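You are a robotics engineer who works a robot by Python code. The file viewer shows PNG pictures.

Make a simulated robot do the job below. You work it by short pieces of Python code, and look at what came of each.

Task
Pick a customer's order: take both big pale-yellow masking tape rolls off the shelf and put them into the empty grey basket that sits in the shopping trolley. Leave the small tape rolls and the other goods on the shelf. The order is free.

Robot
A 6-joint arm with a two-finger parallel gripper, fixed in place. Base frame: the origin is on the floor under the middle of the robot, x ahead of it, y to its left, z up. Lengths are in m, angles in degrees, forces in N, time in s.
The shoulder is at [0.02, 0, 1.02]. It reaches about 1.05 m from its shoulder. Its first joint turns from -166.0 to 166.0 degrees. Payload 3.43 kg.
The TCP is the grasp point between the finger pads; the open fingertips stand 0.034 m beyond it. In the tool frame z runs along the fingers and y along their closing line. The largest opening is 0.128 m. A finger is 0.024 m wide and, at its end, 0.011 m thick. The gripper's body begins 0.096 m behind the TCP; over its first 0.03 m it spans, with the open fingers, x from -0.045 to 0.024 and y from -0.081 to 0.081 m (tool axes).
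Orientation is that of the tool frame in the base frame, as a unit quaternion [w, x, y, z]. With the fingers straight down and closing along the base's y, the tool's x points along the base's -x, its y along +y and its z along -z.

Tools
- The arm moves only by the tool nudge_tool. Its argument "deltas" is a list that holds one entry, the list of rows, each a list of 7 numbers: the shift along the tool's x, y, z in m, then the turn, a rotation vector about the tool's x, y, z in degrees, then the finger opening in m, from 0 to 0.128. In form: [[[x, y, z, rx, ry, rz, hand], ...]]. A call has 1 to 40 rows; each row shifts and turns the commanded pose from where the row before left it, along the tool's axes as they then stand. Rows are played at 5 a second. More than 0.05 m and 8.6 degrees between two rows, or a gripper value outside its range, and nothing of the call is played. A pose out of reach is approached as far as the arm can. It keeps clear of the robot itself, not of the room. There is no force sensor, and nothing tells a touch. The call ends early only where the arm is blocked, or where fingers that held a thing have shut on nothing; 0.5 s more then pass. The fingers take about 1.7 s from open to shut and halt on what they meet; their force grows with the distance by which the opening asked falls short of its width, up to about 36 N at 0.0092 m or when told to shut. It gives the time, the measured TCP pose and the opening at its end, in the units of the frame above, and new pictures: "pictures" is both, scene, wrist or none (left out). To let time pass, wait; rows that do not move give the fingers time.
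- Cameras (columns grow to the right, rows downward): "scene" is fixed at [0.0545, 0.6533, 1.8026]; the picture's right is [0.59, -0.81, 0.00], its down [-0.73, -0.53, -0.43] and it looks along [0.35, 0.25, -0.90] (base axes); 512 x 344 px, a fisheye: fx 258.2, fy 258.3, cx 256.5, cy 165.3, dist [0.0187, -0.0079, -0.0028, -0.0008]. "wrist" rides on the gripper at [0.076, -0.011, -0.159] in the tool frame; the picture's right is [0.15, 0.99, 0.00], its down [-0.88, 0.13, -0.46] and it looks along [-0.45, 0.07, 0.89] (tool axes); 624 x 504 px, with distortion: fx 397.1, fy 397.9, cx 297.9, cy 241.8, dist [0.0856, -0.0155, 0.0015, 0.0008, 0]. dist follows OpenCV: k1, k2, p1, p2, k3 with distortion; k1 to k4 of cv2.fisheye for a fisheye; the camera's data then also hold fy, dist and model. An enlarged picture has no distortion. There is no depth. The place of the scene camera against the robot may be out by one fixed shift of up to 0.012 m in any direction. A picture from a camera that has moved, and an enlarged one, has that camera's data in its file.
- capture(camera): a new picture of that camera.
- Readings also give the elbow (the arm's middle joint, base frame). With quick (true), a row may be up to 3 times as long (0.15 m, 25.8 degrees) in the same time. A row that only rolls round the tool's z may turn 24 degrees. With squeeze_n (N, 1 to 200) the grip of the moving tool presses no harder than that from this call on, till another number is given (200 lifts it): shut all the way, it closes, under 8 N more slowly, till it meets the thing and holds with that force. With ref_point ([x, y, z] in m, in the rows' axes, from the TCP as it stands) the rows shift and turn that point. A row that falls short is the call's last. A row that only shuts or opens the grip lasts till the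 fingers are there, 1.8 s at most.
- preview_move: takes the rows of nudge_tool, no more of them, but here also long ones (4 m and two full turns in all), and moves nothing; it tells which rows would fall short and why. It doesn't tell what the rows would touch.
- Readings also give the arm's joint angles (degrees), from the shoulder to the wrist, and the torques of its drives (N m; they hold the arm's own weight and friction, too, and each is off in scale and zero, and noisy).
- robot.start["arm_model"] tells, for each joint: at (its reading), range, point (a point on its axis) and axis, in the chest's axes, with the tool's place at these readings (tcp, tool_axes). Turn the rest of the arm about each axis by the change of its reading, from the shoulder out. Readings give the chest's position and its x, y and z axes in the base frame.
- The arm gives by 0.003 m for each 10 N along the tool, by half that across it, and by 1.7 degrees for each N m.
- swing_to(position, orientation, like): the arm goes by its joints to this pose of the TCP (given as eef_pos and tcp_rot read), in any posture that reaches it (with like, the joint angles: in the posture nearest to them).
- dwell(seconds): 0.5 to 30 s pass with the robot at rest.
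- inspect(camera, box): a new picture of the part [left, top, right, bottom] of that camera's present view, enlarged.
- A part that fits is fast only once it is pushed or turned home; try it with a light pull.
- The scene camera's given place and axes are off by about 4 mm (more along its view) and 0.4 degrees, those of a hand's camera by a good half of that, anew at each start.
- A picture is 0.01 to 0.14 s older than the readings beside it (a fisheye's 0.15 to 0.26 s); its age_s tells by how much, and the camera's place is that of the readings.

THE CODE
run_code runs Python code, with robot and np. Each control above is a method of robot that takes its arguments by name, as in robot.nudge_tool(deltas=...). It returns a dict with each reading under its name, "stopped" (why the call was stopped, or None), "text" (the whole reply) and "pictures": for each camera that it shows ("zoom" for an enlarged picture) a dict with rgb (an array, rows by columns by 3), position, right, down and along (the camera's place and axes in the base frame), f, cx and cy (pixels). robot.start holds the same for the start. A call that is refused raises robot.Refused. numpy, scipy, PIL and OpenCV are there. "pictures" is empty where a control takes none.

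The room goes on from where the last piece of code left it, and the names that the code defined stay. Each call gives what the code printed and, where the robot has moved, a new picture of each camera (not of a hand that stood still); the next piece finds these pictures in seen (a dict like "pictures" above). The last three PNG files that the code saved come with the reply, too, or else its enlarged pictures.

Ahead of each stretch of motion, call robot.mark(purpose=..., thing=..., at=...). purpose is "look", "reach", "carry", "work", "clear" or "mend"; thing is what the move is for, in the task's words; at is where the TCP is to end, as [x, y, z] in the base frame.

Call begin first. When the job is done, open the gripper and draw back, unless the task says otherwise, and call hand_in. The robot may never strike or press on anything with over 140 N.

Request:
begin()

```text
The code runs in /workdir/runs/start0.
t: 0.0
eef_pos: [0.321, 0.0952, 1.2822]
tcp_rot: [0.001, 0.0, 1.0, 0.001]
gripper_width: 0.1281
joint angles: [-17.4, -15.8, 0.0, 94.1, 0.1, 101.6, 17.4]
joint torques: [0.16, -5.52, -0.22, -10.03, -0.04, -0.04, 0.04]
elbow: [-0.0468, -0.0212, 1.4158]
chest position: [0.0004, 0.0005, 1.019]
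chest axes: [[1.0, 0.0, -0.0001], [0.0, 1.0, 0.0], [0.0001, 0.0, 1.0]]
at 0 s; pictures: scene, wrist
```

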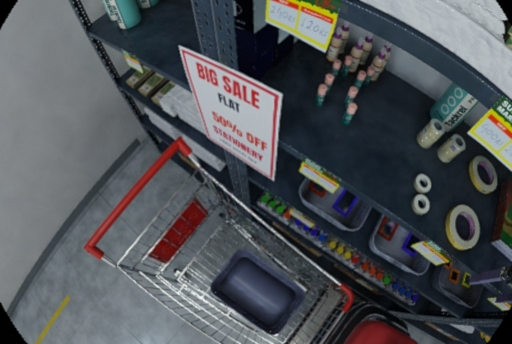

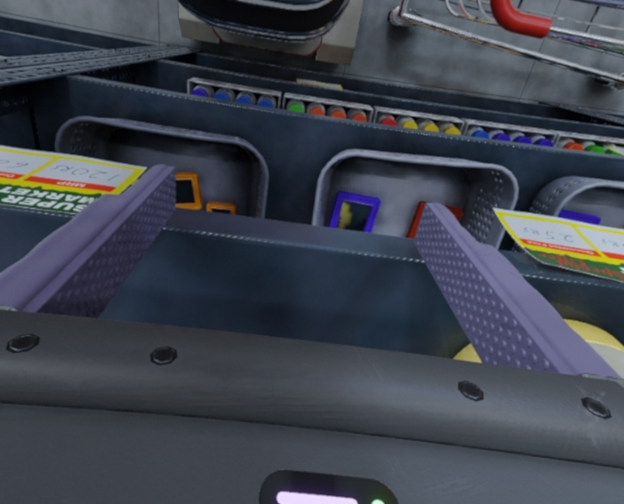

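```python
s=robot.start
for k,v in s.items():
    if k!='pictures': print(k, v)
for c,p in s['pictures'].items():
    print(c,{k:(v if k!='rgb' else v.shape) for k,v in p.items()})
r=robot.inspect(camera='scene',box=[384,110,512,280])
print({k:(v if k!='rgb' else v.shape) for k,v in r['pictures']['zoom'].items()})
r2=robot.inspect(camera='scene',box=[170,190,370,344])
```

```text
stopped None
text t: 0.0
eef_pos: [0.321, 0.0952, 1.2822]
tcp_rot: [0.001, 0.0, 1.0, 0.001]
gripper_width: 0.1281
joint angles: [-17.4, -15.8, 0.0, 94.1, 0.1, 101.6, 17.4]
joint torques: [0.16, -5.52, -0.22, -10.03, -0.04, -0.04, 0.04]
elbow: [-0.0468, -0.0212, 1.4158]
chest position: [0.0004, 0.0005, 1.019]
chest axes: [[1.0, 0.0, -0.0001], [0.0, 1.0, 0.0], [0.0001, 0.0, 1.0]]
t 0.0
eef_pos [0.321, 0.0952, 1.2822]
tcp_rot [0.001, 0.0, 1.0, 0.001]
gripper_width 0.1281
joint angles [-17.4, -15.8, 0.0, 94.1, 0.1, 101.6, 17.4]
joint torques [0.16, -5.52, -0.22, -10.03, -0.04, -0.04, 0.04]
elbow [-0.0468, -0.0212, 1.4158]
chest position [0.0004, 0.0005, 1.019]
chest axes [[1.0, 0.0, -0.0001], [0.0, 1.0, 0.0], [0.0001, 0.0, 1.0]]
arm_model {'at': [-17.37, -15.79, 0.0, 94.1, 0.07, 101.59, 17.38], 'range': [[-164.0, 164.0], [-84.0, 118.0], [0.0, 0.0], [2.0, 147.0], [-164.0, 164.0], [-115.0, 115.0], [-172.0, 172.0]], 'point': [[0.0199, 0.0, -0.1735], [0.0199, 0.0, 0.0015], [-0.0112, -0.0097, 0.1165], [-0.0469, -0.0209, 0.3957], [0.0655, 0.0142, 0.461], [0.3207, 0.0941, 0.5164], [0.3208, 0.0942, 0.4464]], 'axis': [[0.0001, 0.0, -1.0], [-0.2985, 0.9544, 0.0], [0.0, 0.0, 0.0], [-0.2985, 0.9544, 0.0], [0.9346, 0.2923, 0.2028], [-0.2987, 0.9543, 0.0012], [0.0015, 0.0017, -1.0]], 'slides': [False, False, False, False, False, False, False], 'tcp': [0.3211, 0.0945, 0.2654], 'tool_axes': [[-1.0, 0.0001, -0.0015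], [0.0001, 1.0, 0.0017], [0.0015, 0.0017, -1.0]]}
scene {'position': array([0.0545, 0.6533, 1.8026]), 'right': array([ 0.5908, -0.8068,  0.    ]), 'down': array([-0.7293, -0.5341, -0.4277]), 'along': array([ 0.3451,  0.2527, -0.9039]), 'f': 258.2, 'cx': 256.5, 'cy': 165.3, 'fy': 258.3, 'dist': array([ 0.0187, -0.0079, -0.0028, -0.0008]), 'model': 'fisheye', 'age_s': 0.206, 'rgb': (344, 512, 3)}
wrist {'position': array([0.2438, 0.0824, 1.4431]), 'right': array([-0.1468,  0.9891,  0.    ]), 'down': array([0.88  , 0.1306, 0.4567]), 'along': array([ 0.4517,  0.0671, -0.8896]), 'f': 397.1, 'cx': 297.9, 'cy': 241.8, 'fy': 397.9, 'dist': array([ 0.0856, -0.0155,  0.0015,  0.0008,  0.    ]), 'model': 'radial', 'age_s': 0.095, 'rgb': (504, 624, 3)}
{'position': array([0.0545, 0.6533, 1.8026]), 'right': array([ 0.5908, -0.8068,  0.    ]), 'down': array([-0.7293, -0.5341, -0.4277]), 'along': array([ 0.3451,  0.2527, -0.9039]), 'f': 439.3, 'cx': -236.6, 'cy': 161.1, 'age_s': 0.206, 'rgb': (512, 512, 3)}
at 0 s; pictures: 002_zoom.png, 003_zoom.png
```

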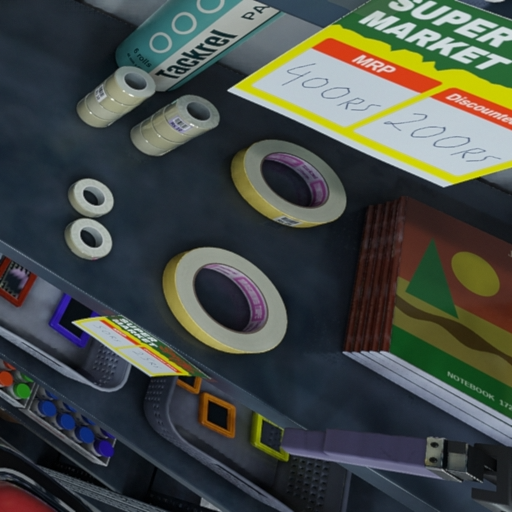

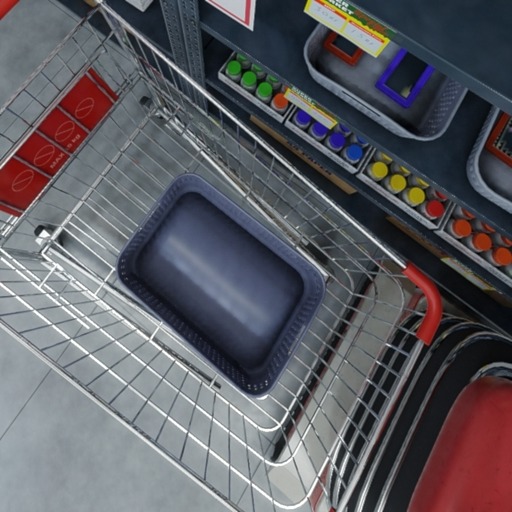

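```python
import cv2
from PIL import Image
from scipy.spatial.transform import Rotation as Rot
def Rcam(p): return np.stack([p['right'],p['down'],p['along']],1)
def ray(p,u,v):
    K=np.array([[p['f'],0,p['cx']],[0,p.get('fy',p['f']),p['cy']],[0,0,1.]])
    pt=np.array([[[u,v]]],float)
    m=p.get('model')
    if m=='fisheye': n=cv2.fisheye.undistortPoints(pt,K,np.array(p['dist']))[0,0]
    elif m=='radial': n=cv2.undistortPoints(pt,K,np.array(p['dist']))[0,0]
    else: n=np.array([(u-p['cx'])/K[0,0],(v-p['cy'])/K[1,1]])
    d=Rcam(p)@np.array([n[0],n[1],1]); return np.array(p['position']),d/np.linalg.norm(d)
def proj(p,X):
    X=np.atleast_2d(np.array(X,float)); Xc=(X-p['position'])@Rcam(p)
    K=np.array([[p['f'],0,p['cx']],[0,p.get('fy',p['f']),p['cy']],[0,0,1.]])
    m=p.get('model')
    if m=='fisheye':
        r=np.hypot(Xc[:,0],Xc[:,1]); th=np.arctan2(r,Xc[:,2]); k=p['dist']
        td=th*(1+k[0]*th**2+k[1]*th**4+k[2]*th**6+k[3]*th**8)
        return np.stack([K[0,0]*td*Xc[:,0]/r+K[0,2],K[1,1]*td*Xc[:,1]/r+K[1,2]],1)
    d=np.array(p['dist']) if m=='radial' else np.zeros(5)
    return cv2.projectPoints(Xc.reshape(-1,1,3),np.zeros(3),np.zeros(3),K,d)[0].reshape(-1,2)
def atz(p,u,v,z):
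    o,d=ray(p,u,v); return o+d*(z-o[2])/d[2]
def atx(p,u,v,x):
    o,d=ray(p,u,v); return o+d*(x-o[0])/d[0]
def tri(*obs):
    A=np.zeros((3,3));b=np.zeros(3);rs=[ray(*o) for o in obs]
    for o,d in rs:
        M=np.eye(3)-np.outer(d,d);A+=M;b+=M@o
    X=np.linalg.solve(A,b)
    return X,[float(np.linalg.norm(np.cross(X-o,d))) for o,d in rs]
np.set_printoptions(precision=4,suppress=True)
S0=s['pictures']['scene'];W0=s['pictures']['wrist']
Z1=r['pictures']['zoom'];Z2=r2['pictures']['zoom']
Image.fromarray(S0['rgb']).resize((1536,1032),Image.LANCZOS).save('s0.png')
Z3=robot.inspect(camera='scene',box=[395,215,485,305])['pictures']['zoom']
Z4=robot.inspect(camera='wrist',box=[424,160,624,380])['pictures']['zoom']
Image.fromarray(Z3['rgb']).resize((1024,1024),Image.LANCZOS).save('z3.png')
Image.fromarray(Z4['rgb']).resize((1024,1024),Image.LANCZOS).save('z4.png')
print(Z3['rgb'].shape,Z4['rgb'].shape)
```

```text
(512, 512, 3) (503, 624, 3)
at 0 s; pictures: s0.png, z3.png, z4.png
```

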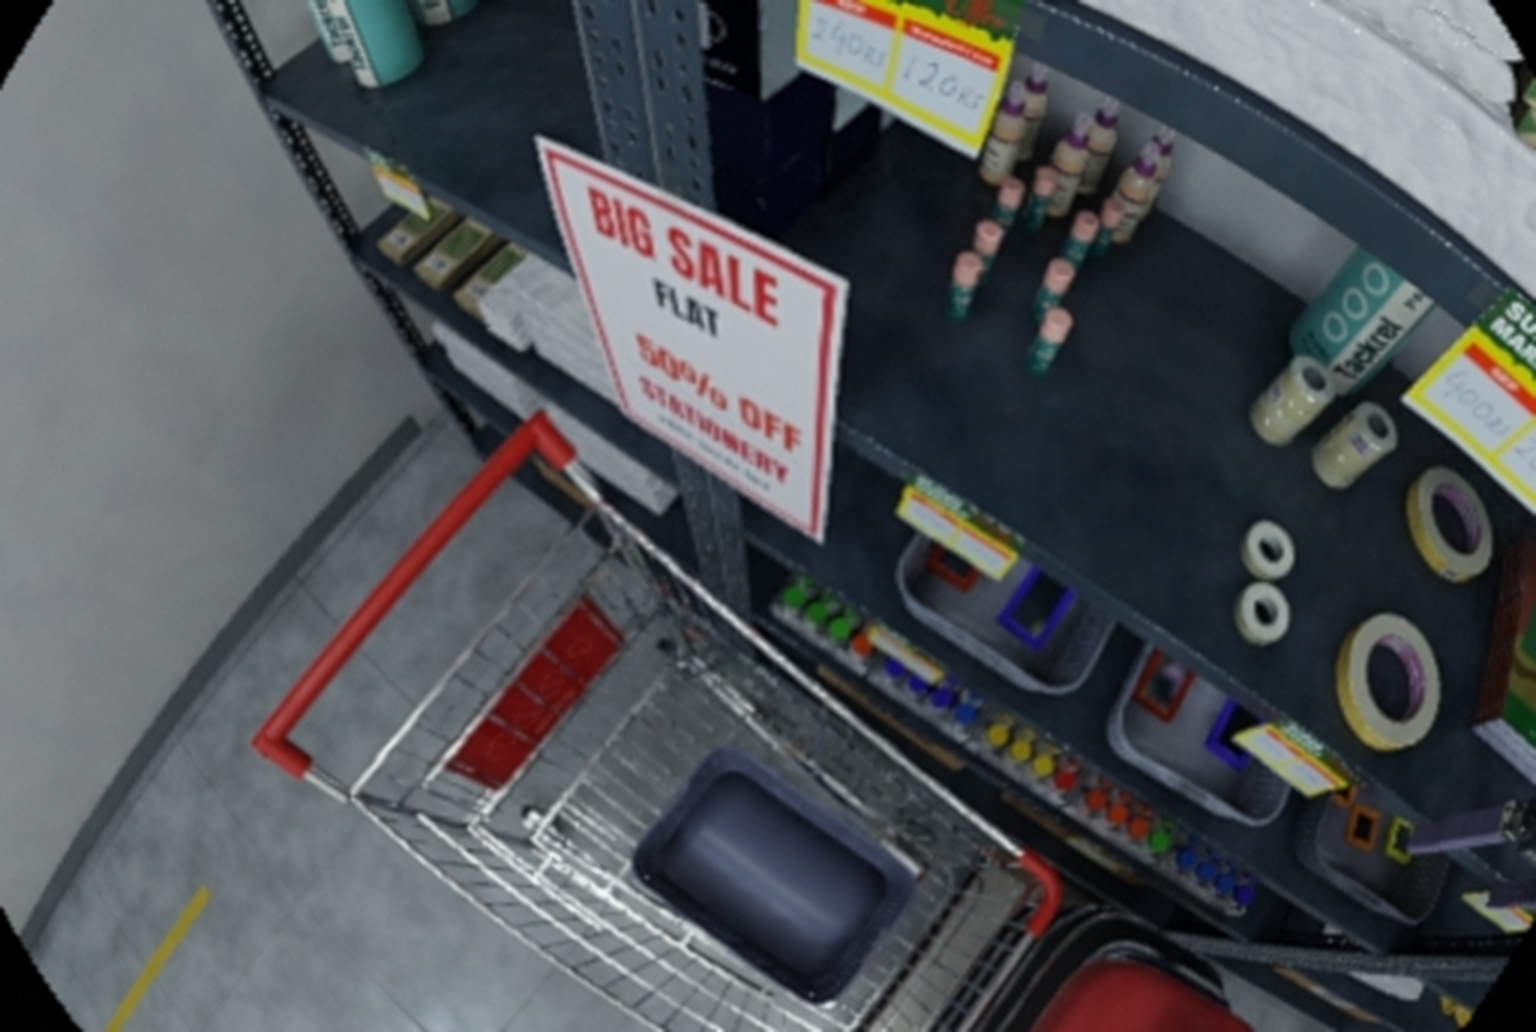

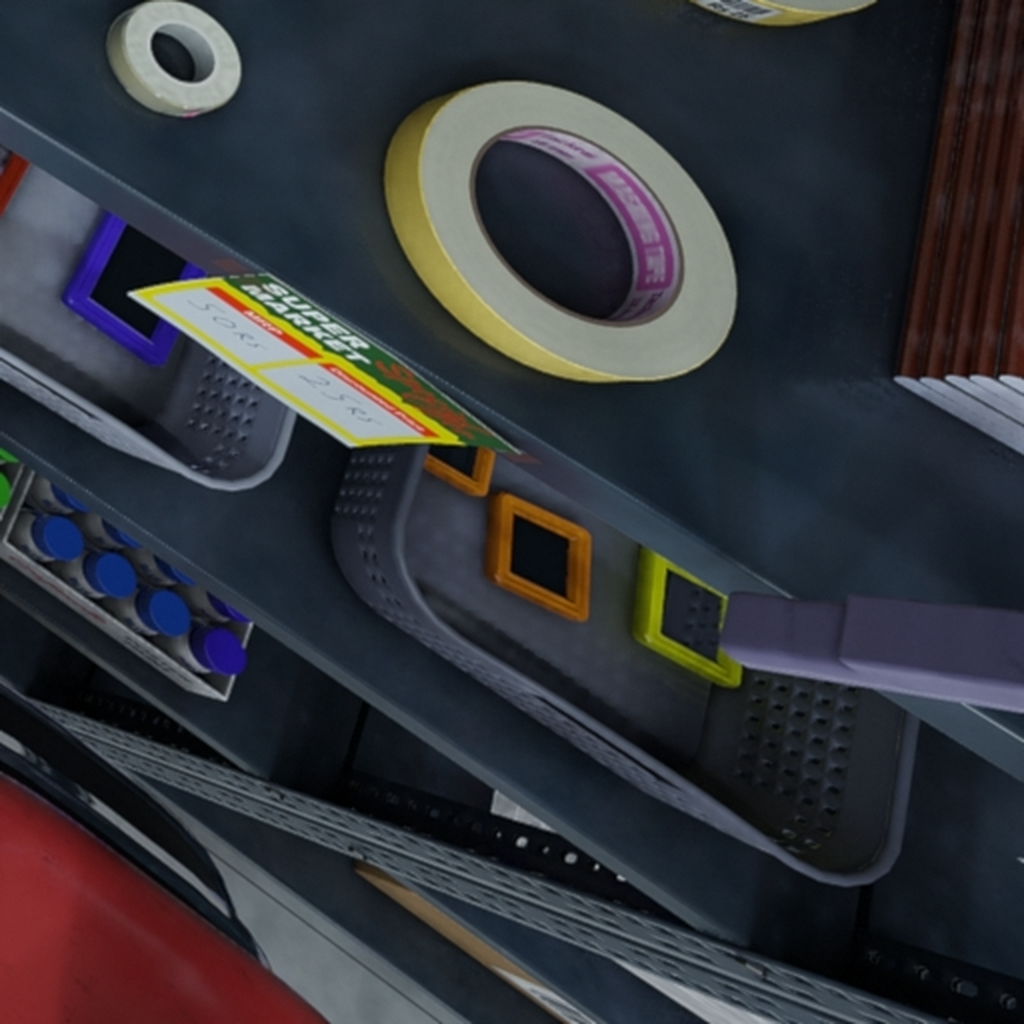

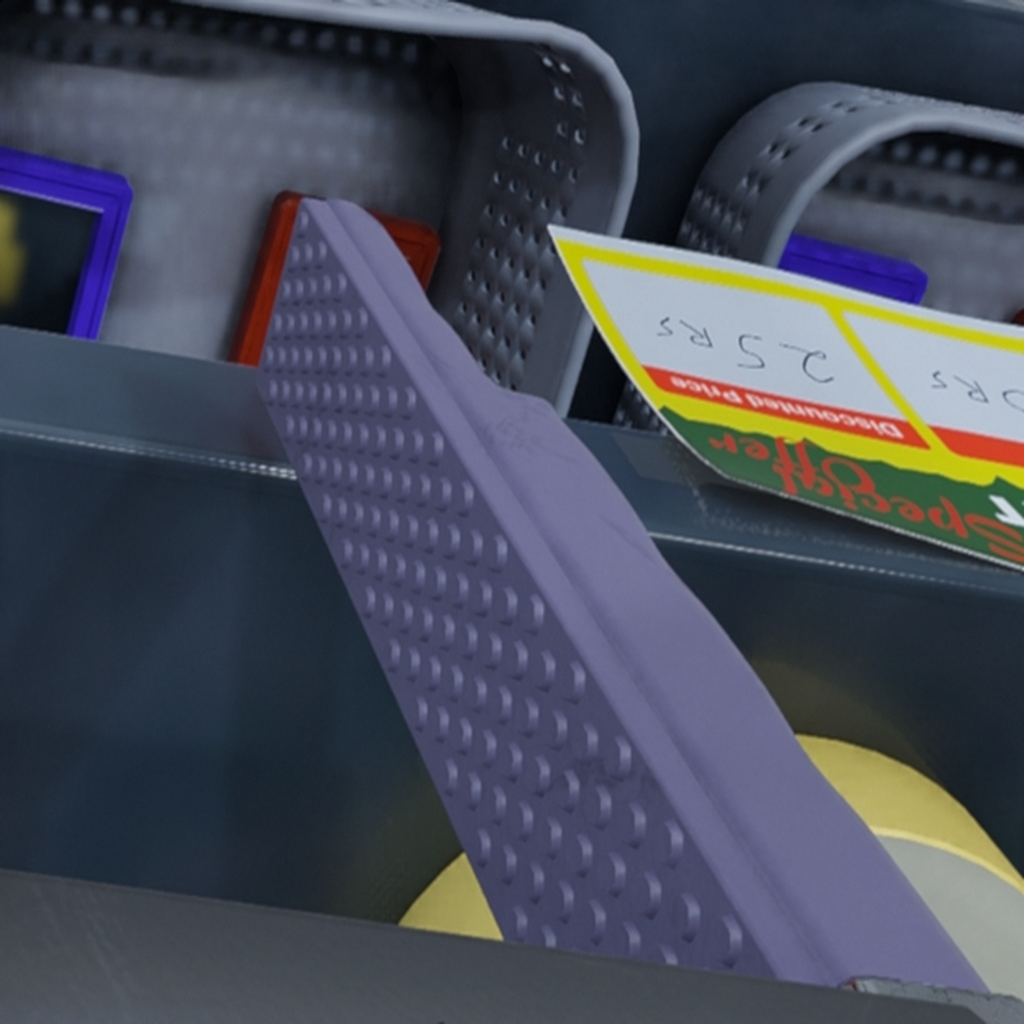

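```python
def z3(u,v): return (Z3,(u+.5)/2-.5,(v+.5)/2-.5)
def z4(u,v): return (Z4,(u+.5)*624/1024-.5,(v+.5)*503/1024-.5)
print('tag corner',tri(z3(352,447),z4(548,226)))
print('blue frame corner',tri(z3(160,366),z4(130,178)))
def plane(a,b):
    o,d1=ray(*a);_,d2=ray(*b);n=np.cross(d1,d2);n/=np.linalg.norm(n);return n,n@o
def line2(P,Q,ys):
    for y in ys:
        print(np.linalg.solve(np.array([P[0],Q[0],[0,1,0]]),[P[1],Q[1],y]))
P=plane(z3(0,108),z3(780,590));Q=plane(z4(0,432),z4(1000,588))
line2(P,Q,[0.1,0.2,0.3])
Q=plane((W0,165,229),(W0,415,259))
line2(P,Q,[0.1,0.2,0.3])
print(proj(Z3,[[0.321,0.0952+0.064+.005,1.2822-0.034]])*2)
```

```text
tag corner (array([0.3402, 0.2423, 1.1667]), [0.004592250449744897, 0.004592250449744931])
blue frame corner (array([0.4149, 0.2157, 0.9561]), [0.0022646700854712415, 0.002264670085471283])
[0.1367 0.1    1.6483]
[0.1139 0.2    1.6907]
[0.0912 0.3    1.733 ]
[0.1485 0.1    1.6266]
[0.114  0.2    1.6906]
[0.0795 0.3    1.7546]
[[716.7156 642.5294]]
at 0 s; pictures: none, as the robot has not moved
```

```python
def zoom(cam,box,name=None,k=2):
    Z=robot.inspect(camera=cam,box=box)['pictures']['zoom']
    h,w=Z['rgb'].shape[:2]
    Z=dict(Z); Z['rgb']=np.array(Image.fromarray(Z['rgb']).resize((w*k,h*k),Image.LANCZOS))
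    Z['f']*=k; Z['cx']=(Z['cx']+.5)*k-.5; Z['cy']=(Z['cy']+.5)*k-.5
    if 'fy' in Z: Z['fy']*=k
    if name: Image.fromarray(Z['rgb']).save(name)
    return Z
A1=zoom('wrist',[380,0,624,170],'a1.png')
A2=zoom('scene',[310,250,420,340],'a2.png')
A3=zoom('scene',[452,255,512,315],'a3.png')
```

```text
at 0 s; pictures: a1.png, a2.png, a3.png
```

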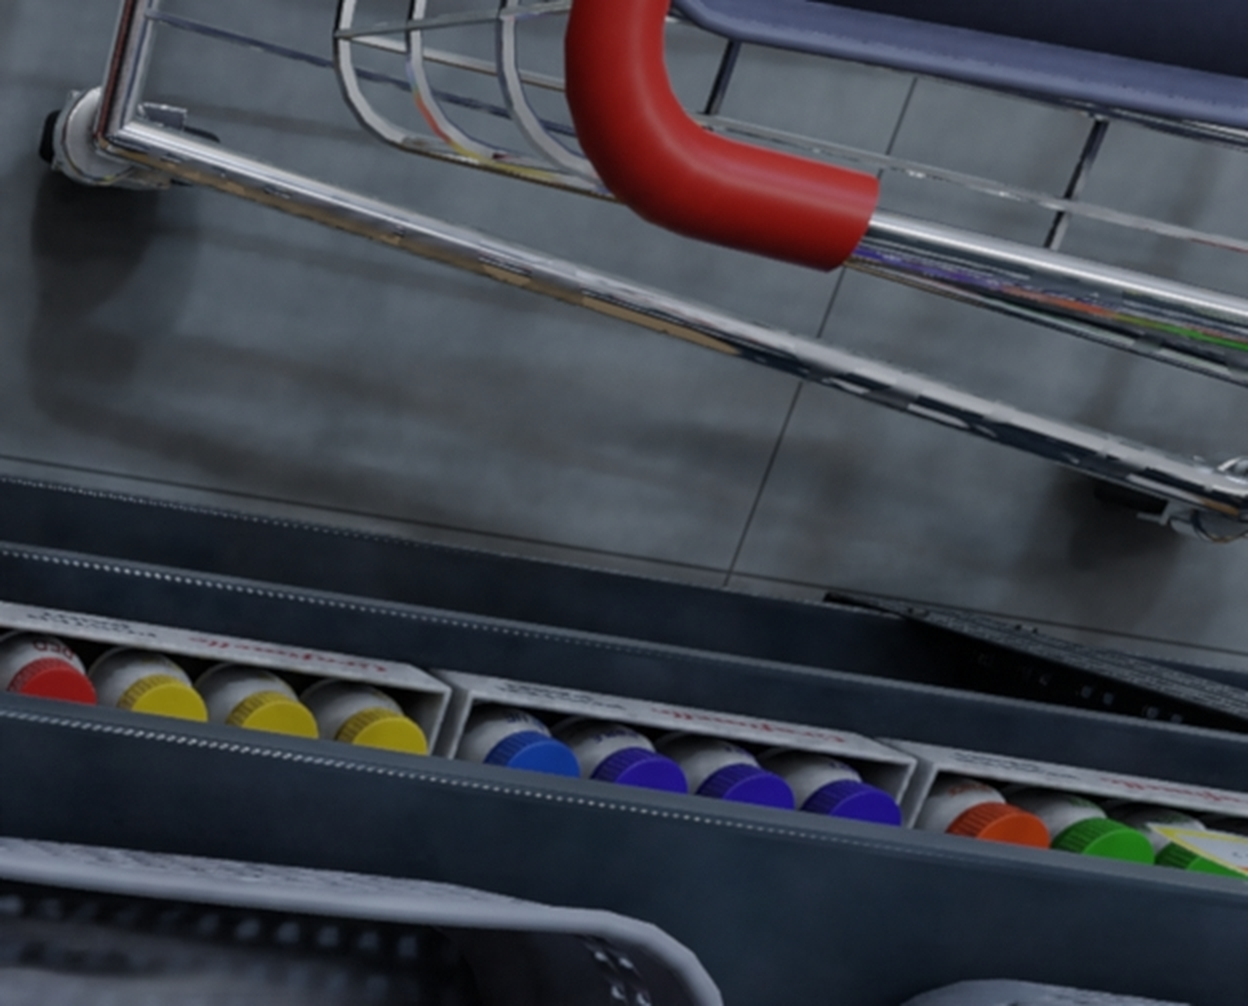

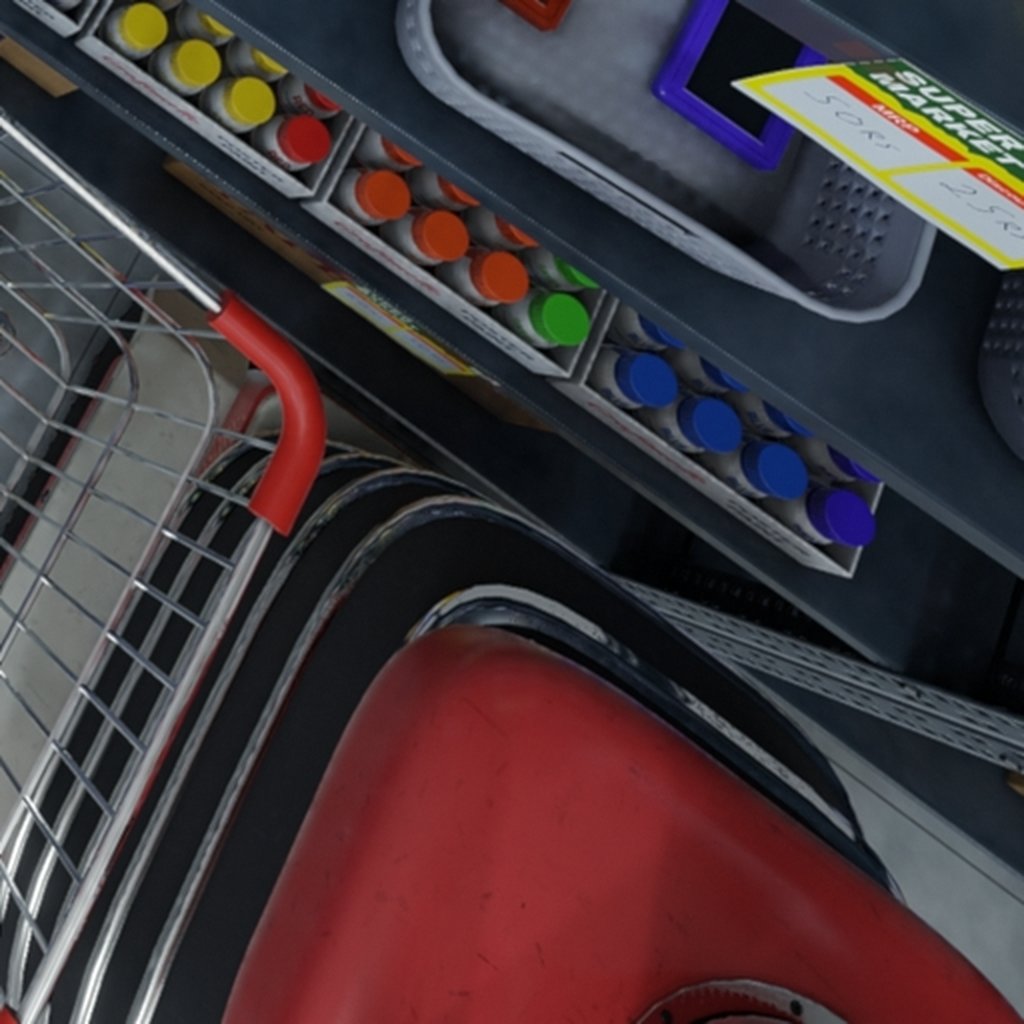

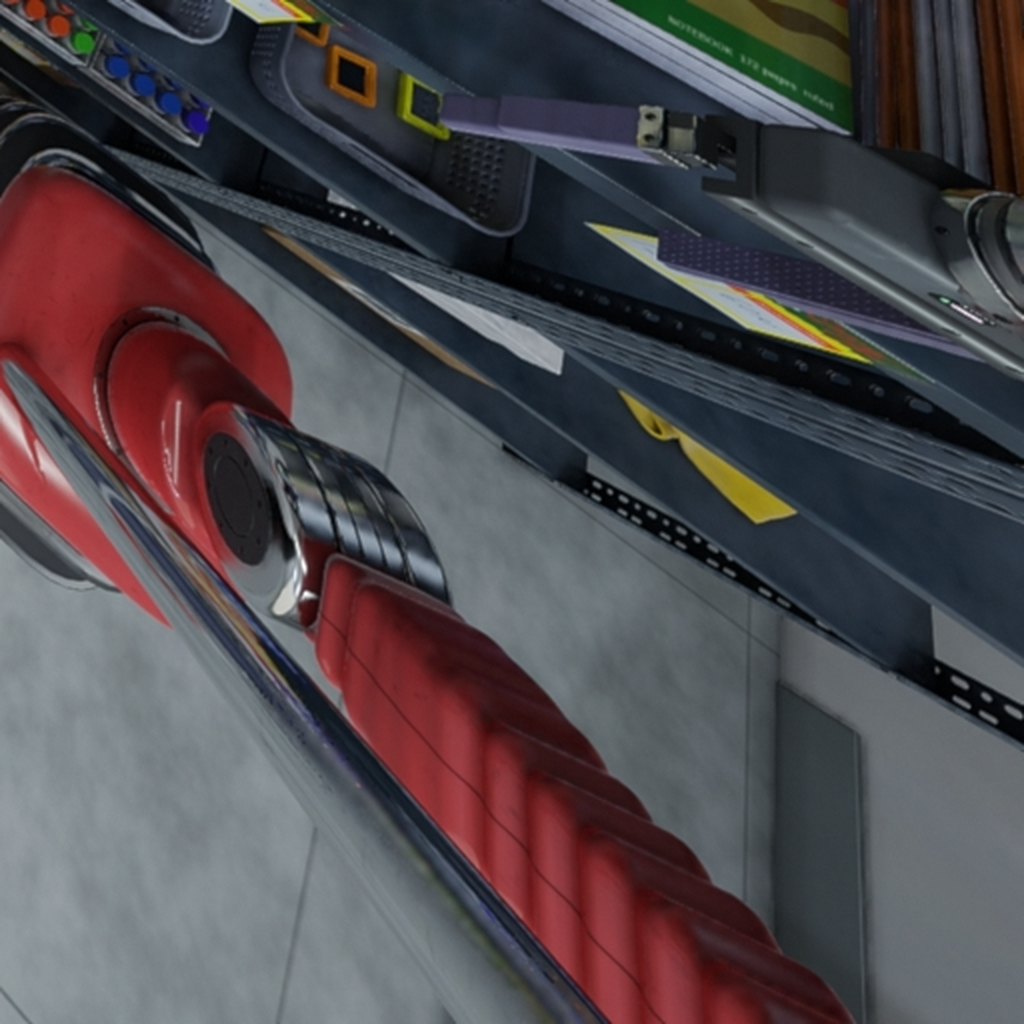

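```python
print('sleeve end',tri((A1,860,225),(A2,221,310)))
for a,b in [((52,692),(305,140)),((163,710),(250,102)),((272,727),(197,63)),((382,744),(143,25))]:
    print(tri((A1,*a),(A2,*b)))
for sy in (1,-1):
  for dx in (-.012,.012):
    print(sy,dx,proj(A3,[[0.321+dx,0.0952+sy*0.064,1.2822-0.034]]),proj(A3,[[0.321+dx,0.0952+sy*0.075,1.2822-0.034]]))
B1=zoom('scene',[400,20,512,230],'b1.png')
B2=zoom('scene',[440,150,512,320],'b2.png')
B3=zoom('scene',[60,100,400,344],'b3.png')
```

```text
sleeve end (array([0.203 , 0.3888, 0.867 ]), [0.003956240056210813, 0.003956240056210785])
(array([0.3913, 0.3024, 0.5547]), [0.008751194770020565, 0.008751194770020423])
(array([0.3915, 0.349 , 0.5541]), [0.008499853291283175, 0.00849985329128314])
(array([0.3924, 0.3953, 0.5532]), [0.009192652372319504, 0.009192652372319381])
(array([0.393 , 0.4429, 0.5511]), [0.009433525288993905, 0.009433525288993836])
1 -0.012 [[442.2239 137.6103]] [[426.4571 127.5456]]
1 0.012 [[447.8375 107.9736]] [[432.3126  98.2577]]
-1 -0.012 [[640.6192 264.2554]] [[659.0648 276.0302]]
-1 0.012 [[642.911  230.0565]] [[661.0219 241.3908]]
at 0 s; pictures: b1.png, b2.png, b3.png
```

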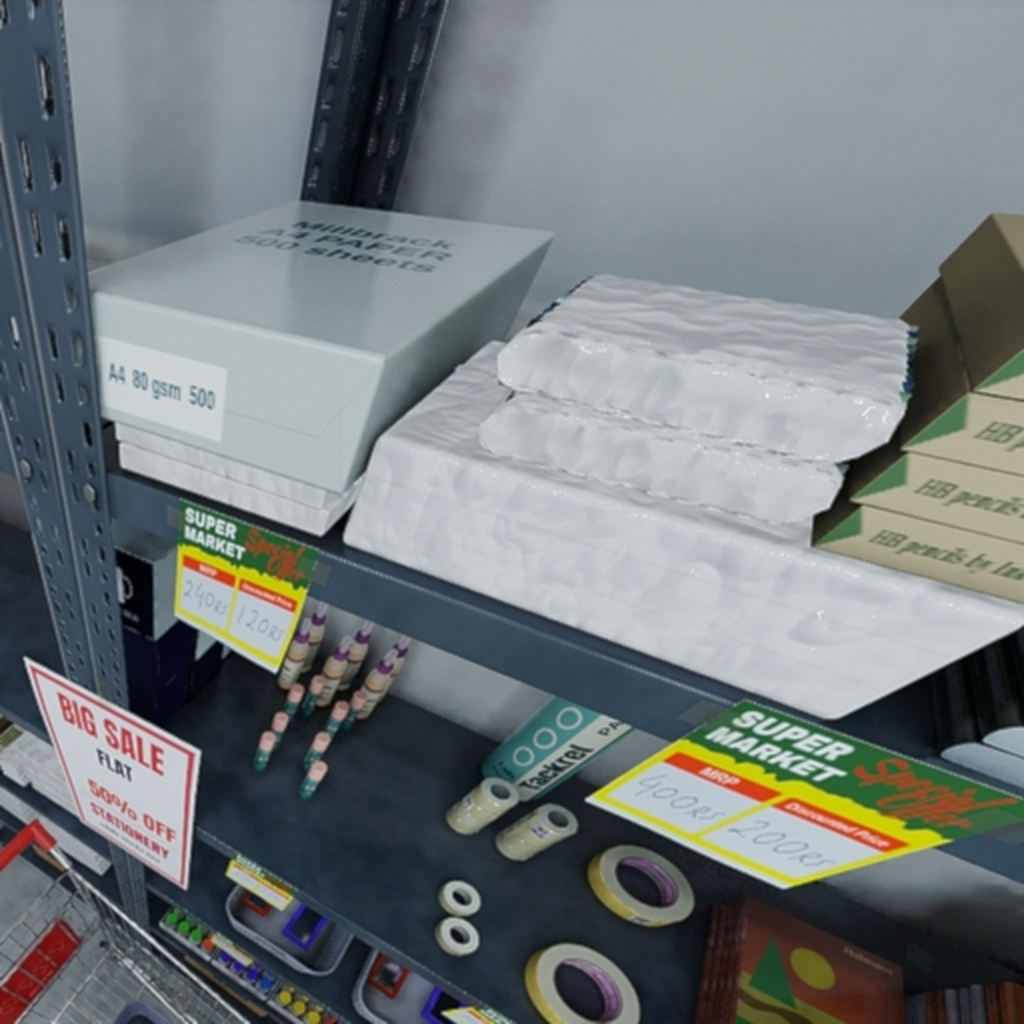

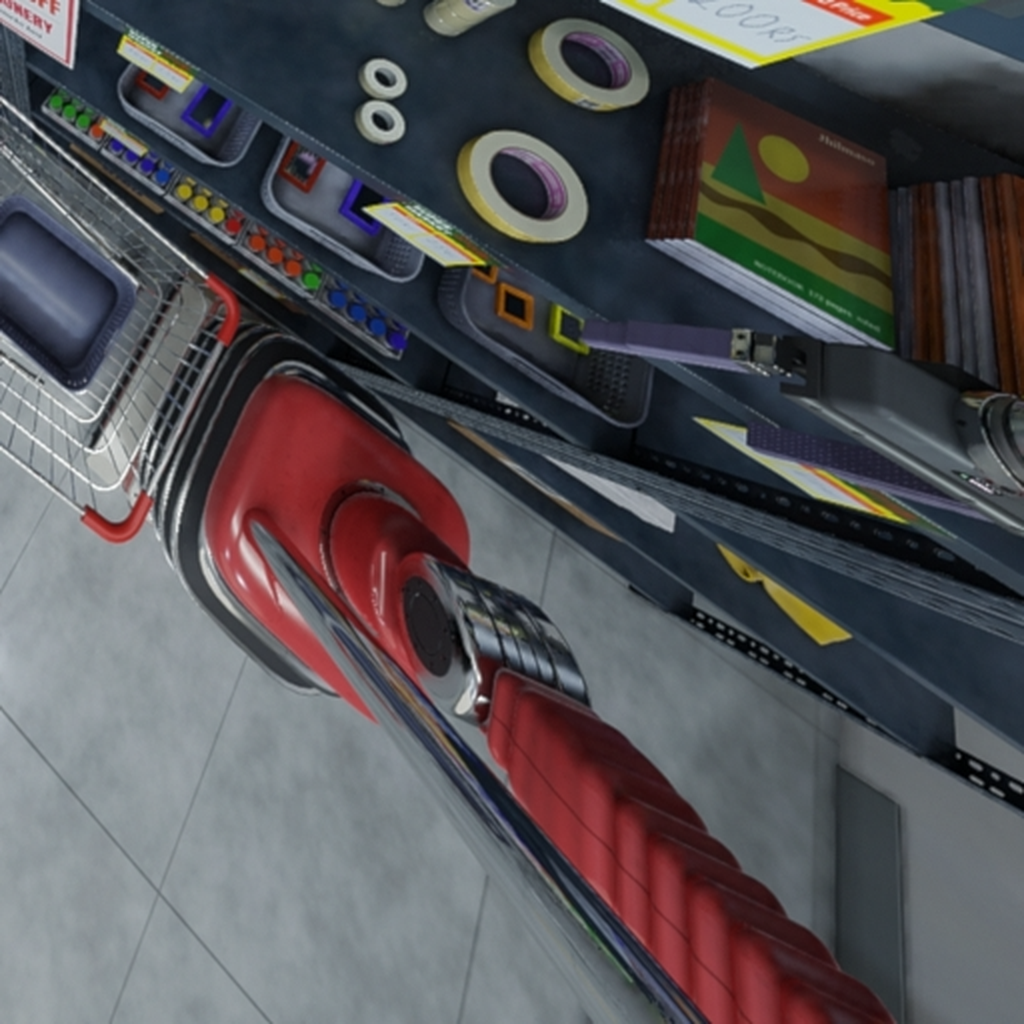

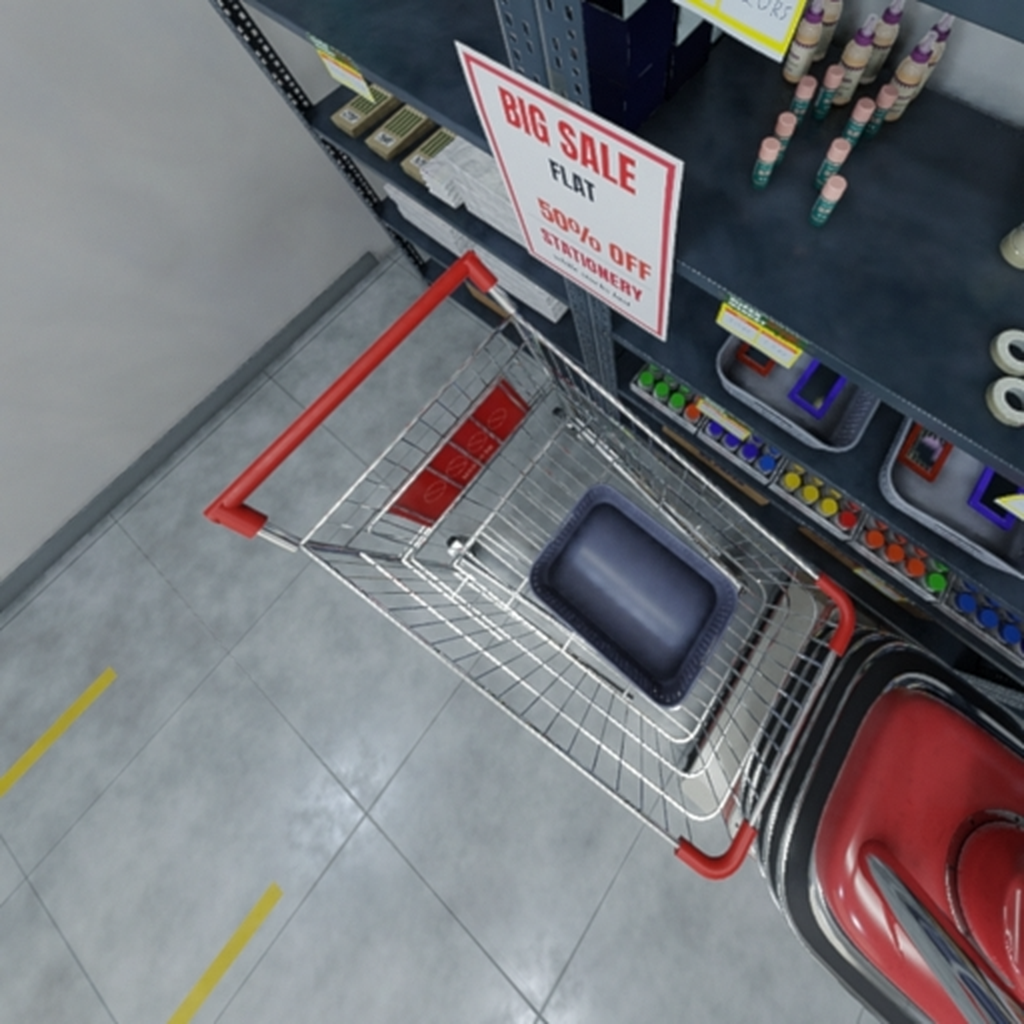

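```python
C1=zoom('wrist',[0,60,330,260],'c1.png')
C2=zoom('scene',[455,145,512,205],'c2.png')
C3=zoom('scene',[440,200,490,255],'c3.png')
for z in (1.19,1.21,1.23):
    print(z,atz(*z3(0,108),z),atz(*z3(780,590),z), atz(B3,680,262,z))
for x in (0.35,0.37,0.39):
    print(x,'upper top',atx(B1,340,560,x),atx(B1,720,700,x),'upper bottom',atx(B1,320,600,x),atx(B1,680,738,x),'shelf',atx(*z3(0,108),x))
```

```text
1.19 [0.3867 0.4402 1.19  ] [0.3857 0.0949 1.19  ] [0.3869 0.8115 1.19  ]
1.21 [0.3759 0.4471 1.21  ] [0.3749 0.1131 1.21  ] [0.3761 0.8064 1.21  ]
1.23 [0.365  0.4541 1.23  ] [0.3641 0.1314 1.23  ] [0.3652 0.8012 1.23  ]
0.35 upper top [0.35   0.7282 1.6551] [0.35   0.5221 1.6557] upper bottom [0.35   0.7318 1.6291] [0.35   0.5162 1.6328] shelf [0.35   0.4637 1.2577]
0.37 upper top [0.37   0.7333 1.6451] [0.37   0.5132 1.6458] upper bottom [0.37   0.7371 1.6174] [0.37   0.5069 1.6213] shelf [0.37   0.4509 1.2209]
0.39 upper top [0.39   0.7384 1.6351] [0.39   0.5044 1.6358] upper bottom [0.39   0.7424 1.6057] [0.39   0.4976 1.6099] shelf [0.39   0.4381 1.184 ]
at 0 s; pictures: c1.png, c2.png, c3.png
```

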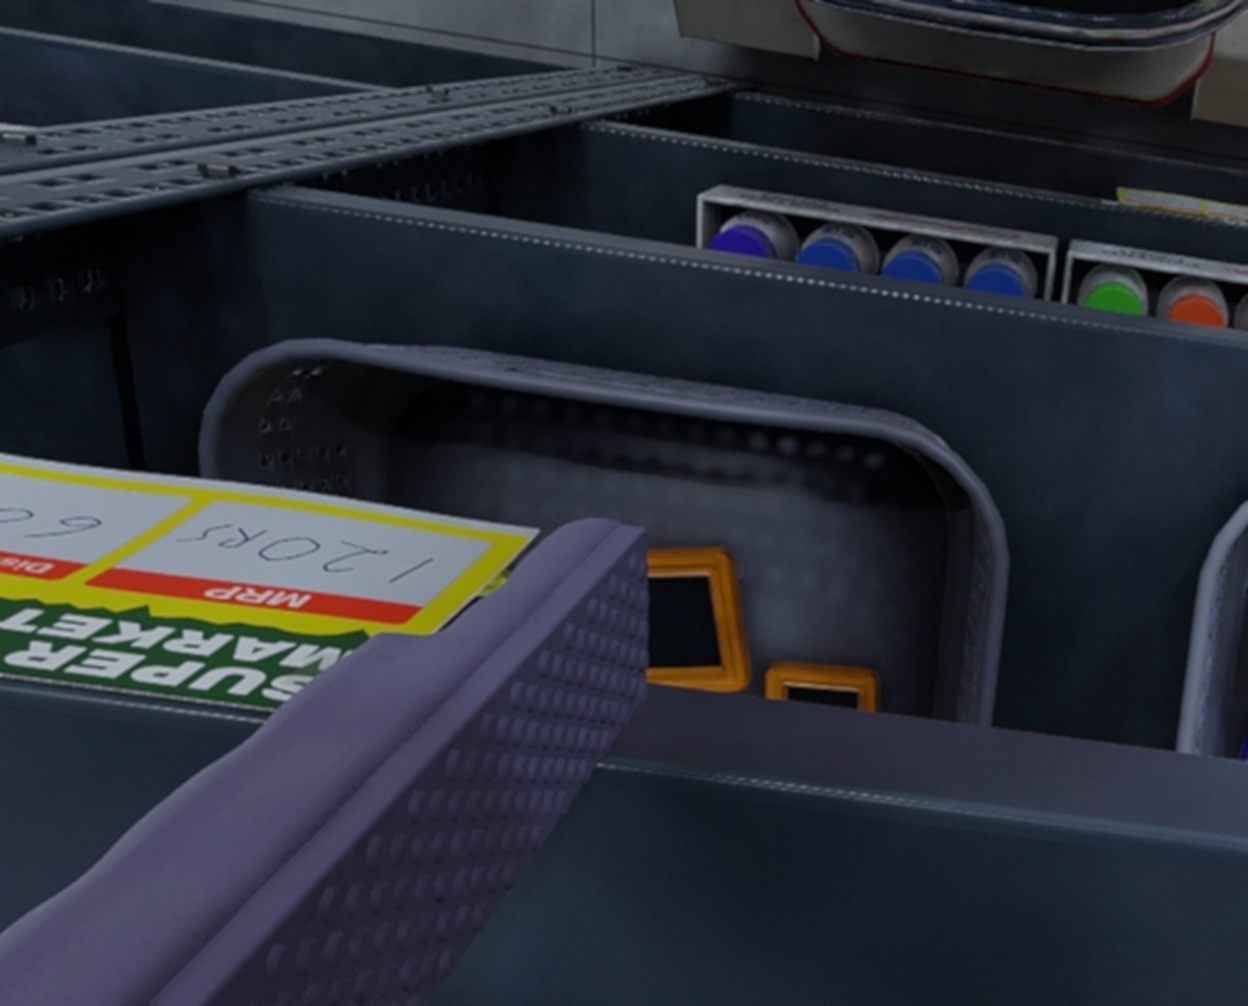

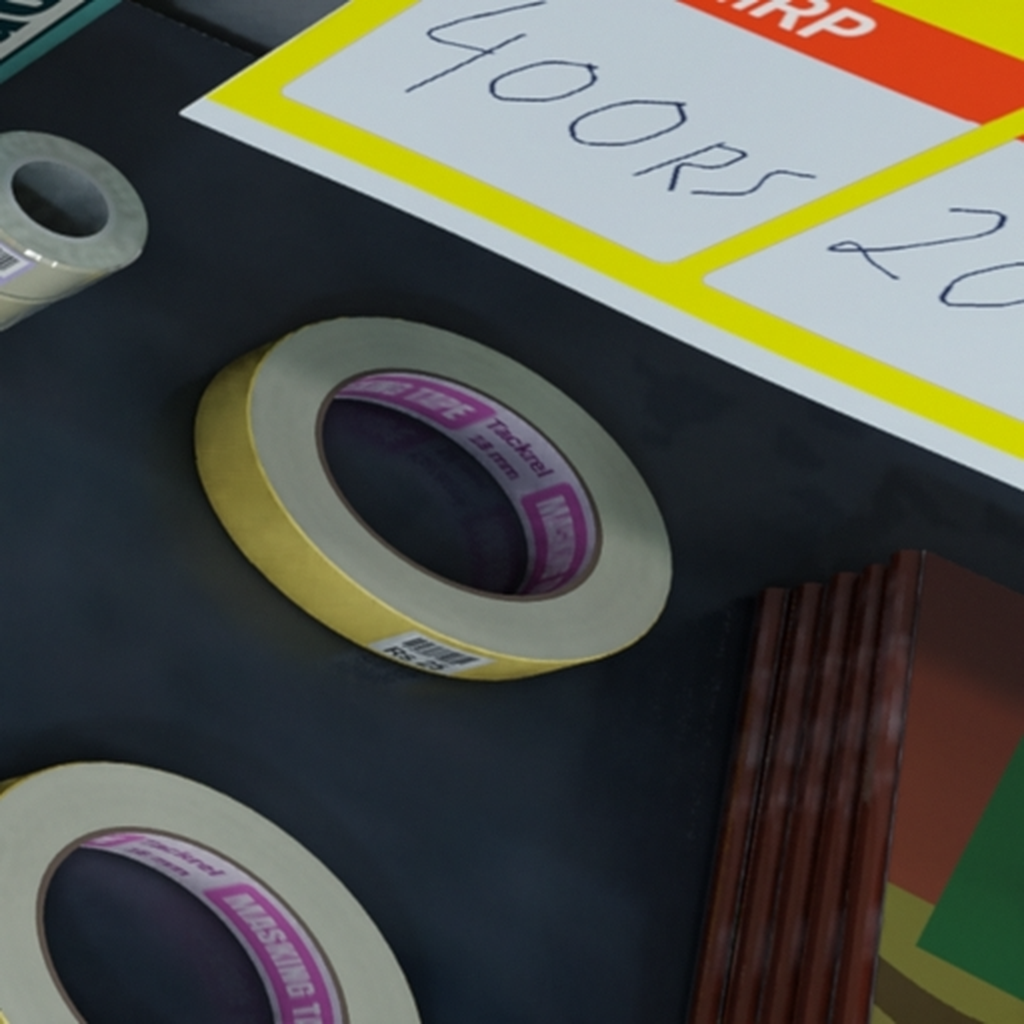

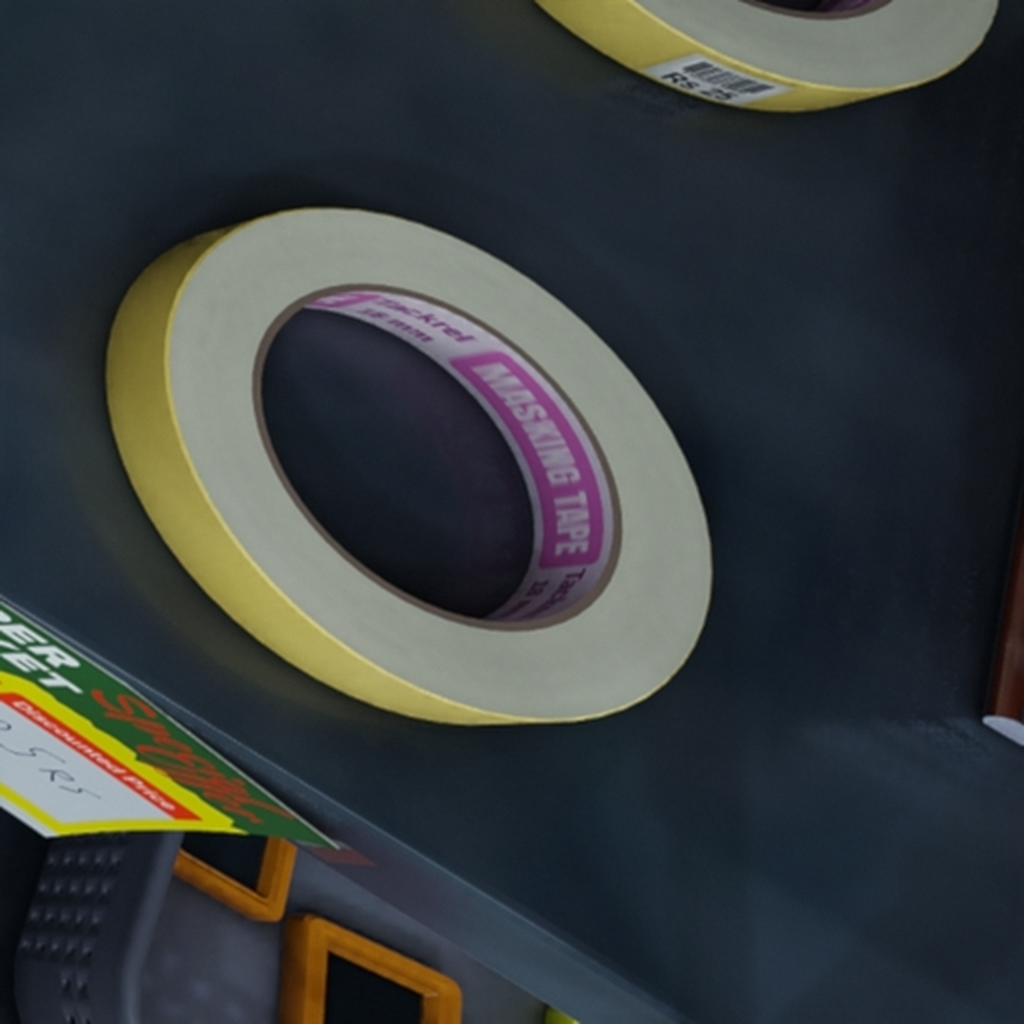

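```python
from scipy.optimize import least_squares
pairs=[(z3(352,447),z4(548,226)),(z3(160,366),z4(130,178)),((A2,221,310),(A1,860,225)),
 ((A2,305,140),(A1,52,692)),((A2,250,102),(A1,163,710)),((A2,197,63),(A1,272,727)),((A2,143,25),(A1,382,744)),
 ((A2,843,517),(C1,742,251)),((A2,562,320),(C1,1114,305)),((A2,502,277),(C1,1196,317)),((A2,851,576),(C1,718,187)),
 ((A3,584,223),(C1,541,529)),(z3(586,620),(C1,650,548))][:-1]
tips=[((A3,441,128),[0.321-.012,0.0952+.075,1.2482]),((A3,443,96),[0.321+.012,0.0952+.075,1.2482]),((A3,657,262),[0.321-.012,0.0952-.064,1.2482]),((A3,659,230),[0.321+.012,0.0952-.064,1.2482])]
def adj(p,d):
    q=dict(p);R=Rot.from_rotvec(d[3:6]).as_matrix()
    q['position']=np.array(p['position'])+d[:3]
    for k in('right','down','along'):q[k]=R@p[k]
    return q
def ang(p,u,v,X):
    o,d=ray(p,u,v);e=(X-o)/np.linalg.norm(X-o);return np.cross(d,e)
X0=np.array([tri(*p)[0] for p in pairs])
def res(x):
    ds,dw=x[:6],x[6:12];X=x[12:].reshape(-1,3);r=[ds[:3]/.008,ds[3:]/np.radians(.4),dw[:3]/.0025,dw[3:]/np.radians(.25)]
    for (a,b),P in zip(pairs,X):
        r+=[ang(adj(a[0],ds),a[1],a[2],P)/.0015,ang(adj(b[0],dw),b[1],b[2],P)/.0015]
    for a,P in tips: r.append(ang(adj(a[0],ds),a[1],a[2],np.array(P))/.003)
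    return np.concatenate(r)
o=least_squares(res,np.r_[np.zeros(12),X0.ravel()])
DS,DW=o.x[:6],o.x[6:12];print(o.cost,DS[:3],np.degrees(DS[3:]),DW[:3],np.degrees(DW[3:]));print(o.x[12:].reshape(-1,3))
def circ(p,pts,z):
    P=np.array([atz(p,u,v,z)[:2] for u,v in pts]);A=np.c_[2*P,np.ones(len(P))];c=np.linalg.lstsq(A,(P**2).sum(1),rcond=None)[0]
    R=np.sqrt(c[2]+c[0]**2+c[1]**2);return c[:2],round(2*R,4),round(np.std(np.linalg.norm(P-c[:2],axis=1)),5)
r1o=[(330,208),(170,370),(215,515),(370,675),(555,721),(712,570),(620,357),(470,245)]
r1i=[(355,290),(261,390),(300,500),(400,590),(520,623),(614,520),(560,400),(450,313)]
r1b=[(107,370),(140,490),(230,620),(350,697),(470,725)]
r2o=[(360,317),(249,410),(300,530),(420,625),(550,660),(672,555),(600,430),(480,345)]
r2i=[(395,374),(323,430),(370,522),(520,595),(595,535),(545,440)]
for z in (1.20,1.21,1.22,1.23,1.24):
    print(z,circ(adj(C3,DS),r1o,z),circ(adj(C3,DS),r1i,z),circ(adj(C3,DS),r1b,z-.018),'|',circ(adj(C2,DS),r2o,z),circ(adj(C2,DS),r2i,z))
    a=z4(900,838);b=z4(900,760);c=z4(420,895)
    print('   wrist',[np.linalg.norm(atz(adj(k[0],DW),k[1],k[2],zz)[:2]-circ(adj(C3,DS),r1o,z)[0])*2 for k,zz in((a,z),(b,z-.018),(c,z-.018))], atz(adj(Z3,DS),*z3(0,108)[1:],z-.018),atz(adj(W0,DW),165,229,z-.018))
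```

```text
12.802836569512246 [ 0.0008  0.0033 -0.0026] [-0.0423  0.6163  0.0846] [-0.0004 -0.0001 -0.0001] [ 0.0802 -0.2236 -0.0432]
[[ 0.3385  0.2448  1.1609]
 [ 0.4154  0.2177  0.9489]
 [ 0.2001  0.3921  0.8596]
 [ 0.3886  0.3046  0.5419]
 [ 0.3887  0.3516  0.542 ]
 [ 0.3894  0.3984  0.5416]
 [ 0.3898  0.4463  0.5401]
 [ 0.3877 -0.1051  0.5497]
 [ 0.3871  0.0994  0.5477]
 [ 0.3873  0.1456  0.5463]
 [ 0.3562 -0.118   0.554 ]
 [ 0.3414 -0.0098  1.168 ]]
1.2 (array([0.4777, 0.2144]), np.float64(0.1332), np.float64(0.00075)) (array([0.4784, 0.2146]), np.float64(0.0856), np.float64(0.00041)) (array([0.4765, 0.2157]), np.float64(0.132), np.float64(0.00063)) | (array([0.711 , 0.1786]), np.float64(0.1311), np.float64(0.00062)) (array([0.712 , 0.1779]), np.float64(0.0844), np.float64(0.00049))
   wrist [np.float64(0.26630606882934116), np.float64(0.28805159369754973), np.float64(0.08227924480109541)] [0.3823 0.4428 1.182 ] [0.3808 0.0059 1.182 ]
1.21 (array([0.4706, 0.2217]), np.float64(0.1309), np.float64(0.00074)) (array([0.4714, 0.2219]), np.float64(0.0841), np.float64(0.00041)) (array([0.4696, 0.2228]), np.float64(0.1299), np.float64(0.00062)) | (array([0.7001, 0.1865]), np.float64(0.1289), np.float64(0.00061)) (array([0.7011, 0.1859]), np.float64(0.083), np.float64(0.00048))
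   wrist [np.float64(0.23509524878137147), np.float64(0.25656900789216364), np.float64(0.05952677402828373)] [0.377  0.4462 1.192 ] [0.3756 0.0088 1.192 ]
1.22 (array([0.4636, 0.2291]), np.float64(0.1287), np.float64(0.00073)) (array([0.4643, 0.2293]), np.float64(0.0827), np.float64(0.0004)) (array([0.4628, 0.2299]), np.float64(0.1278), np.float64(0.00061)) | (array([0.6891, 0.1945]), np.float64(0.1267), np.float64(0.0006)) (array([0.6901, 0.1938]), np.float64(0.0816), np.float64(0.00047))
   wrist [np.float64(0.20527522946783927), np.float64(0.22607747493073868), np.float64(0.04324235024615223)] [0.3717 0.4497 1.202 ] [0.3703 0.0117 1.202 ]
1.23 (array([0.4566, 0.2365]), np.float64(0.1265), np.float64(0.00071)) (array([0.4573, 0.2367]), np.float64(0.0813), np.float64(0.00039)) (array([0.456 , 0.2371]), np.float64(0.1256), np.float64(0.0006)) | (array([0.6782, 0.2025]), np.float64(0.1245), np.float64(0.00059)) (array([0.6792, 0.2018]), np.float64(0.0802), np.float64(0.00046))
   wrist [np.float64(0.17754817316952617), np.float64(0.19703762892546256), np.float64(0.04182422994901983)] [0.3664 0.4532 1.212 ] [0.365  0.0147 1.212 ]
1.24 (array([0.4495, 0.2439]), np.float64(0.1243), np.float64(0.0007)) (array([0.4502, 0.244 ]), np.float64(0.0799), np.float64(0.00038)) (array([0.4492, 0.2442]), np.float64(0.1235), np.float64(0.00059)) | (array([0.6673, 0.2104]), np.float64(0.1224), np.float64(0.00058)) (array([0.6682, 0.2098]), np.float64(0.0788), np.float64(0.00045))
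   wrist [np.float64(0.15305579991578636), np.float64(0.17019419330663973), np.float64(0.05640507862123029)] [0.3611 0.4566 1.222 ] [0.3598 0.0176 1.222 ]
at 0 s; pictures: none, as the robot has not moved
```

```python
wb=[z4(*p) for p in [(400,921),(430,885),(465,855),(797,735),(850,742),(900,760),(960,803),(1020,870)]]
wt=[z4(*p) for p in [(877,833),(930,843),(980,865),(1020,895)]]
def dist_c(p,pts,c,z): return np.array([np.linalg.norm(atz(p,u,v,z)[:2]-c) for u,v in pts])
def f(x):
    c,z,R=x[:2],x[2],x[3]
    return np.r_[dist_c(adj(C3,DS),r1o,c,z)-R,dist_c(adj(C3,DS),r1b,c,z-x[4])-R,dist_c(adj(Z4,DW),[w[1:] for w in wb],c,z-x[4])-R,dist_c(adj(Z4,DW),[w[1:] for w in wt],c,z)-R]
o=least_squares(f,[.45,.24,1.24,.06,.018]);print(o.x,o.fun)
z=o.x[2]
print(circ(adj(C3,DS),r1i,z),circ(adj(C2,DS),r2o,z),circ(adj(C2,DS),r2i,z))
print(atz(adj(Z3,DS),*z3(0,108)[1:],z-.018),atz(adj(W0,DW),165,229,z-.018))
```

```text
[0.4305 0.2633 1.2667 0.0594 0.0179] [ 0.0005 -0.0007 -0.0003  0.001  -0.0014 -0.0006  0.0002 -0.0001 -0.0001
 -0.0018 -0.0003 -0.0009 -0.001   0.0007  0.0007  0.0002  0.0006  0.0009
  0.0008  0.0004  0.0019  0.0001  0.0002 -0.0002 -0.0008]
(array([0.4314, 0.2637]), np.float64(0.076), np.float64(0.00037)) (array([0.6381, 0.2317]), np.float64(0.1165), np.float64(0.00055)) (array([0.639 , 0.2311]), np.float64(0.075), np.float64(0.00043))
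[0.347  0.4659 1.2487] [0.3457 0.0254 1.2487]
at 0 s; pictures: none, as the robot has not moved
```

```python
D1=zoom('scene',[205,243,312,340],'d1.png')
D2=zoom('scene',[480,180,512,310],'d2.png')
D3=zoom('wrist',[500,0,624,40],'d3.png')
b1=adj(B1,DS)
print('upper top',atx(b1,340,560,.346),atx(b1,720,700,.346),'bottom',atx(b1,320,600,.346),atx(b1,680,738,.346))
print('tag',atx(b1,586,800,.338),atx(b1,783,889,.338),atx(b1,745,700,.345))
b3=adj(B3,DS)
print('sign',[atx(b3,*p,.335) for p in [(455,41),(683,161),(665,339)]])
```

```text
upper top [0.346  0.731  1.6508] [0.346  0.5272 1.6517] bottom [0.346  0.7346 1.6249] [0.346  0.5212 1.629 ]
tag [0.338  0.522  1.5786] [0.338  0.4164 1.5796] [0.345  0.5211 1.6558]
sign [array([0.335 , 1.0906, 1.4255]), array([0.335 , 0.8057, 1.4355]), array([0.335 , 0.7968, 1.0198])]
at 0 s; pictures: d1.png, d2.png, d3.png
```

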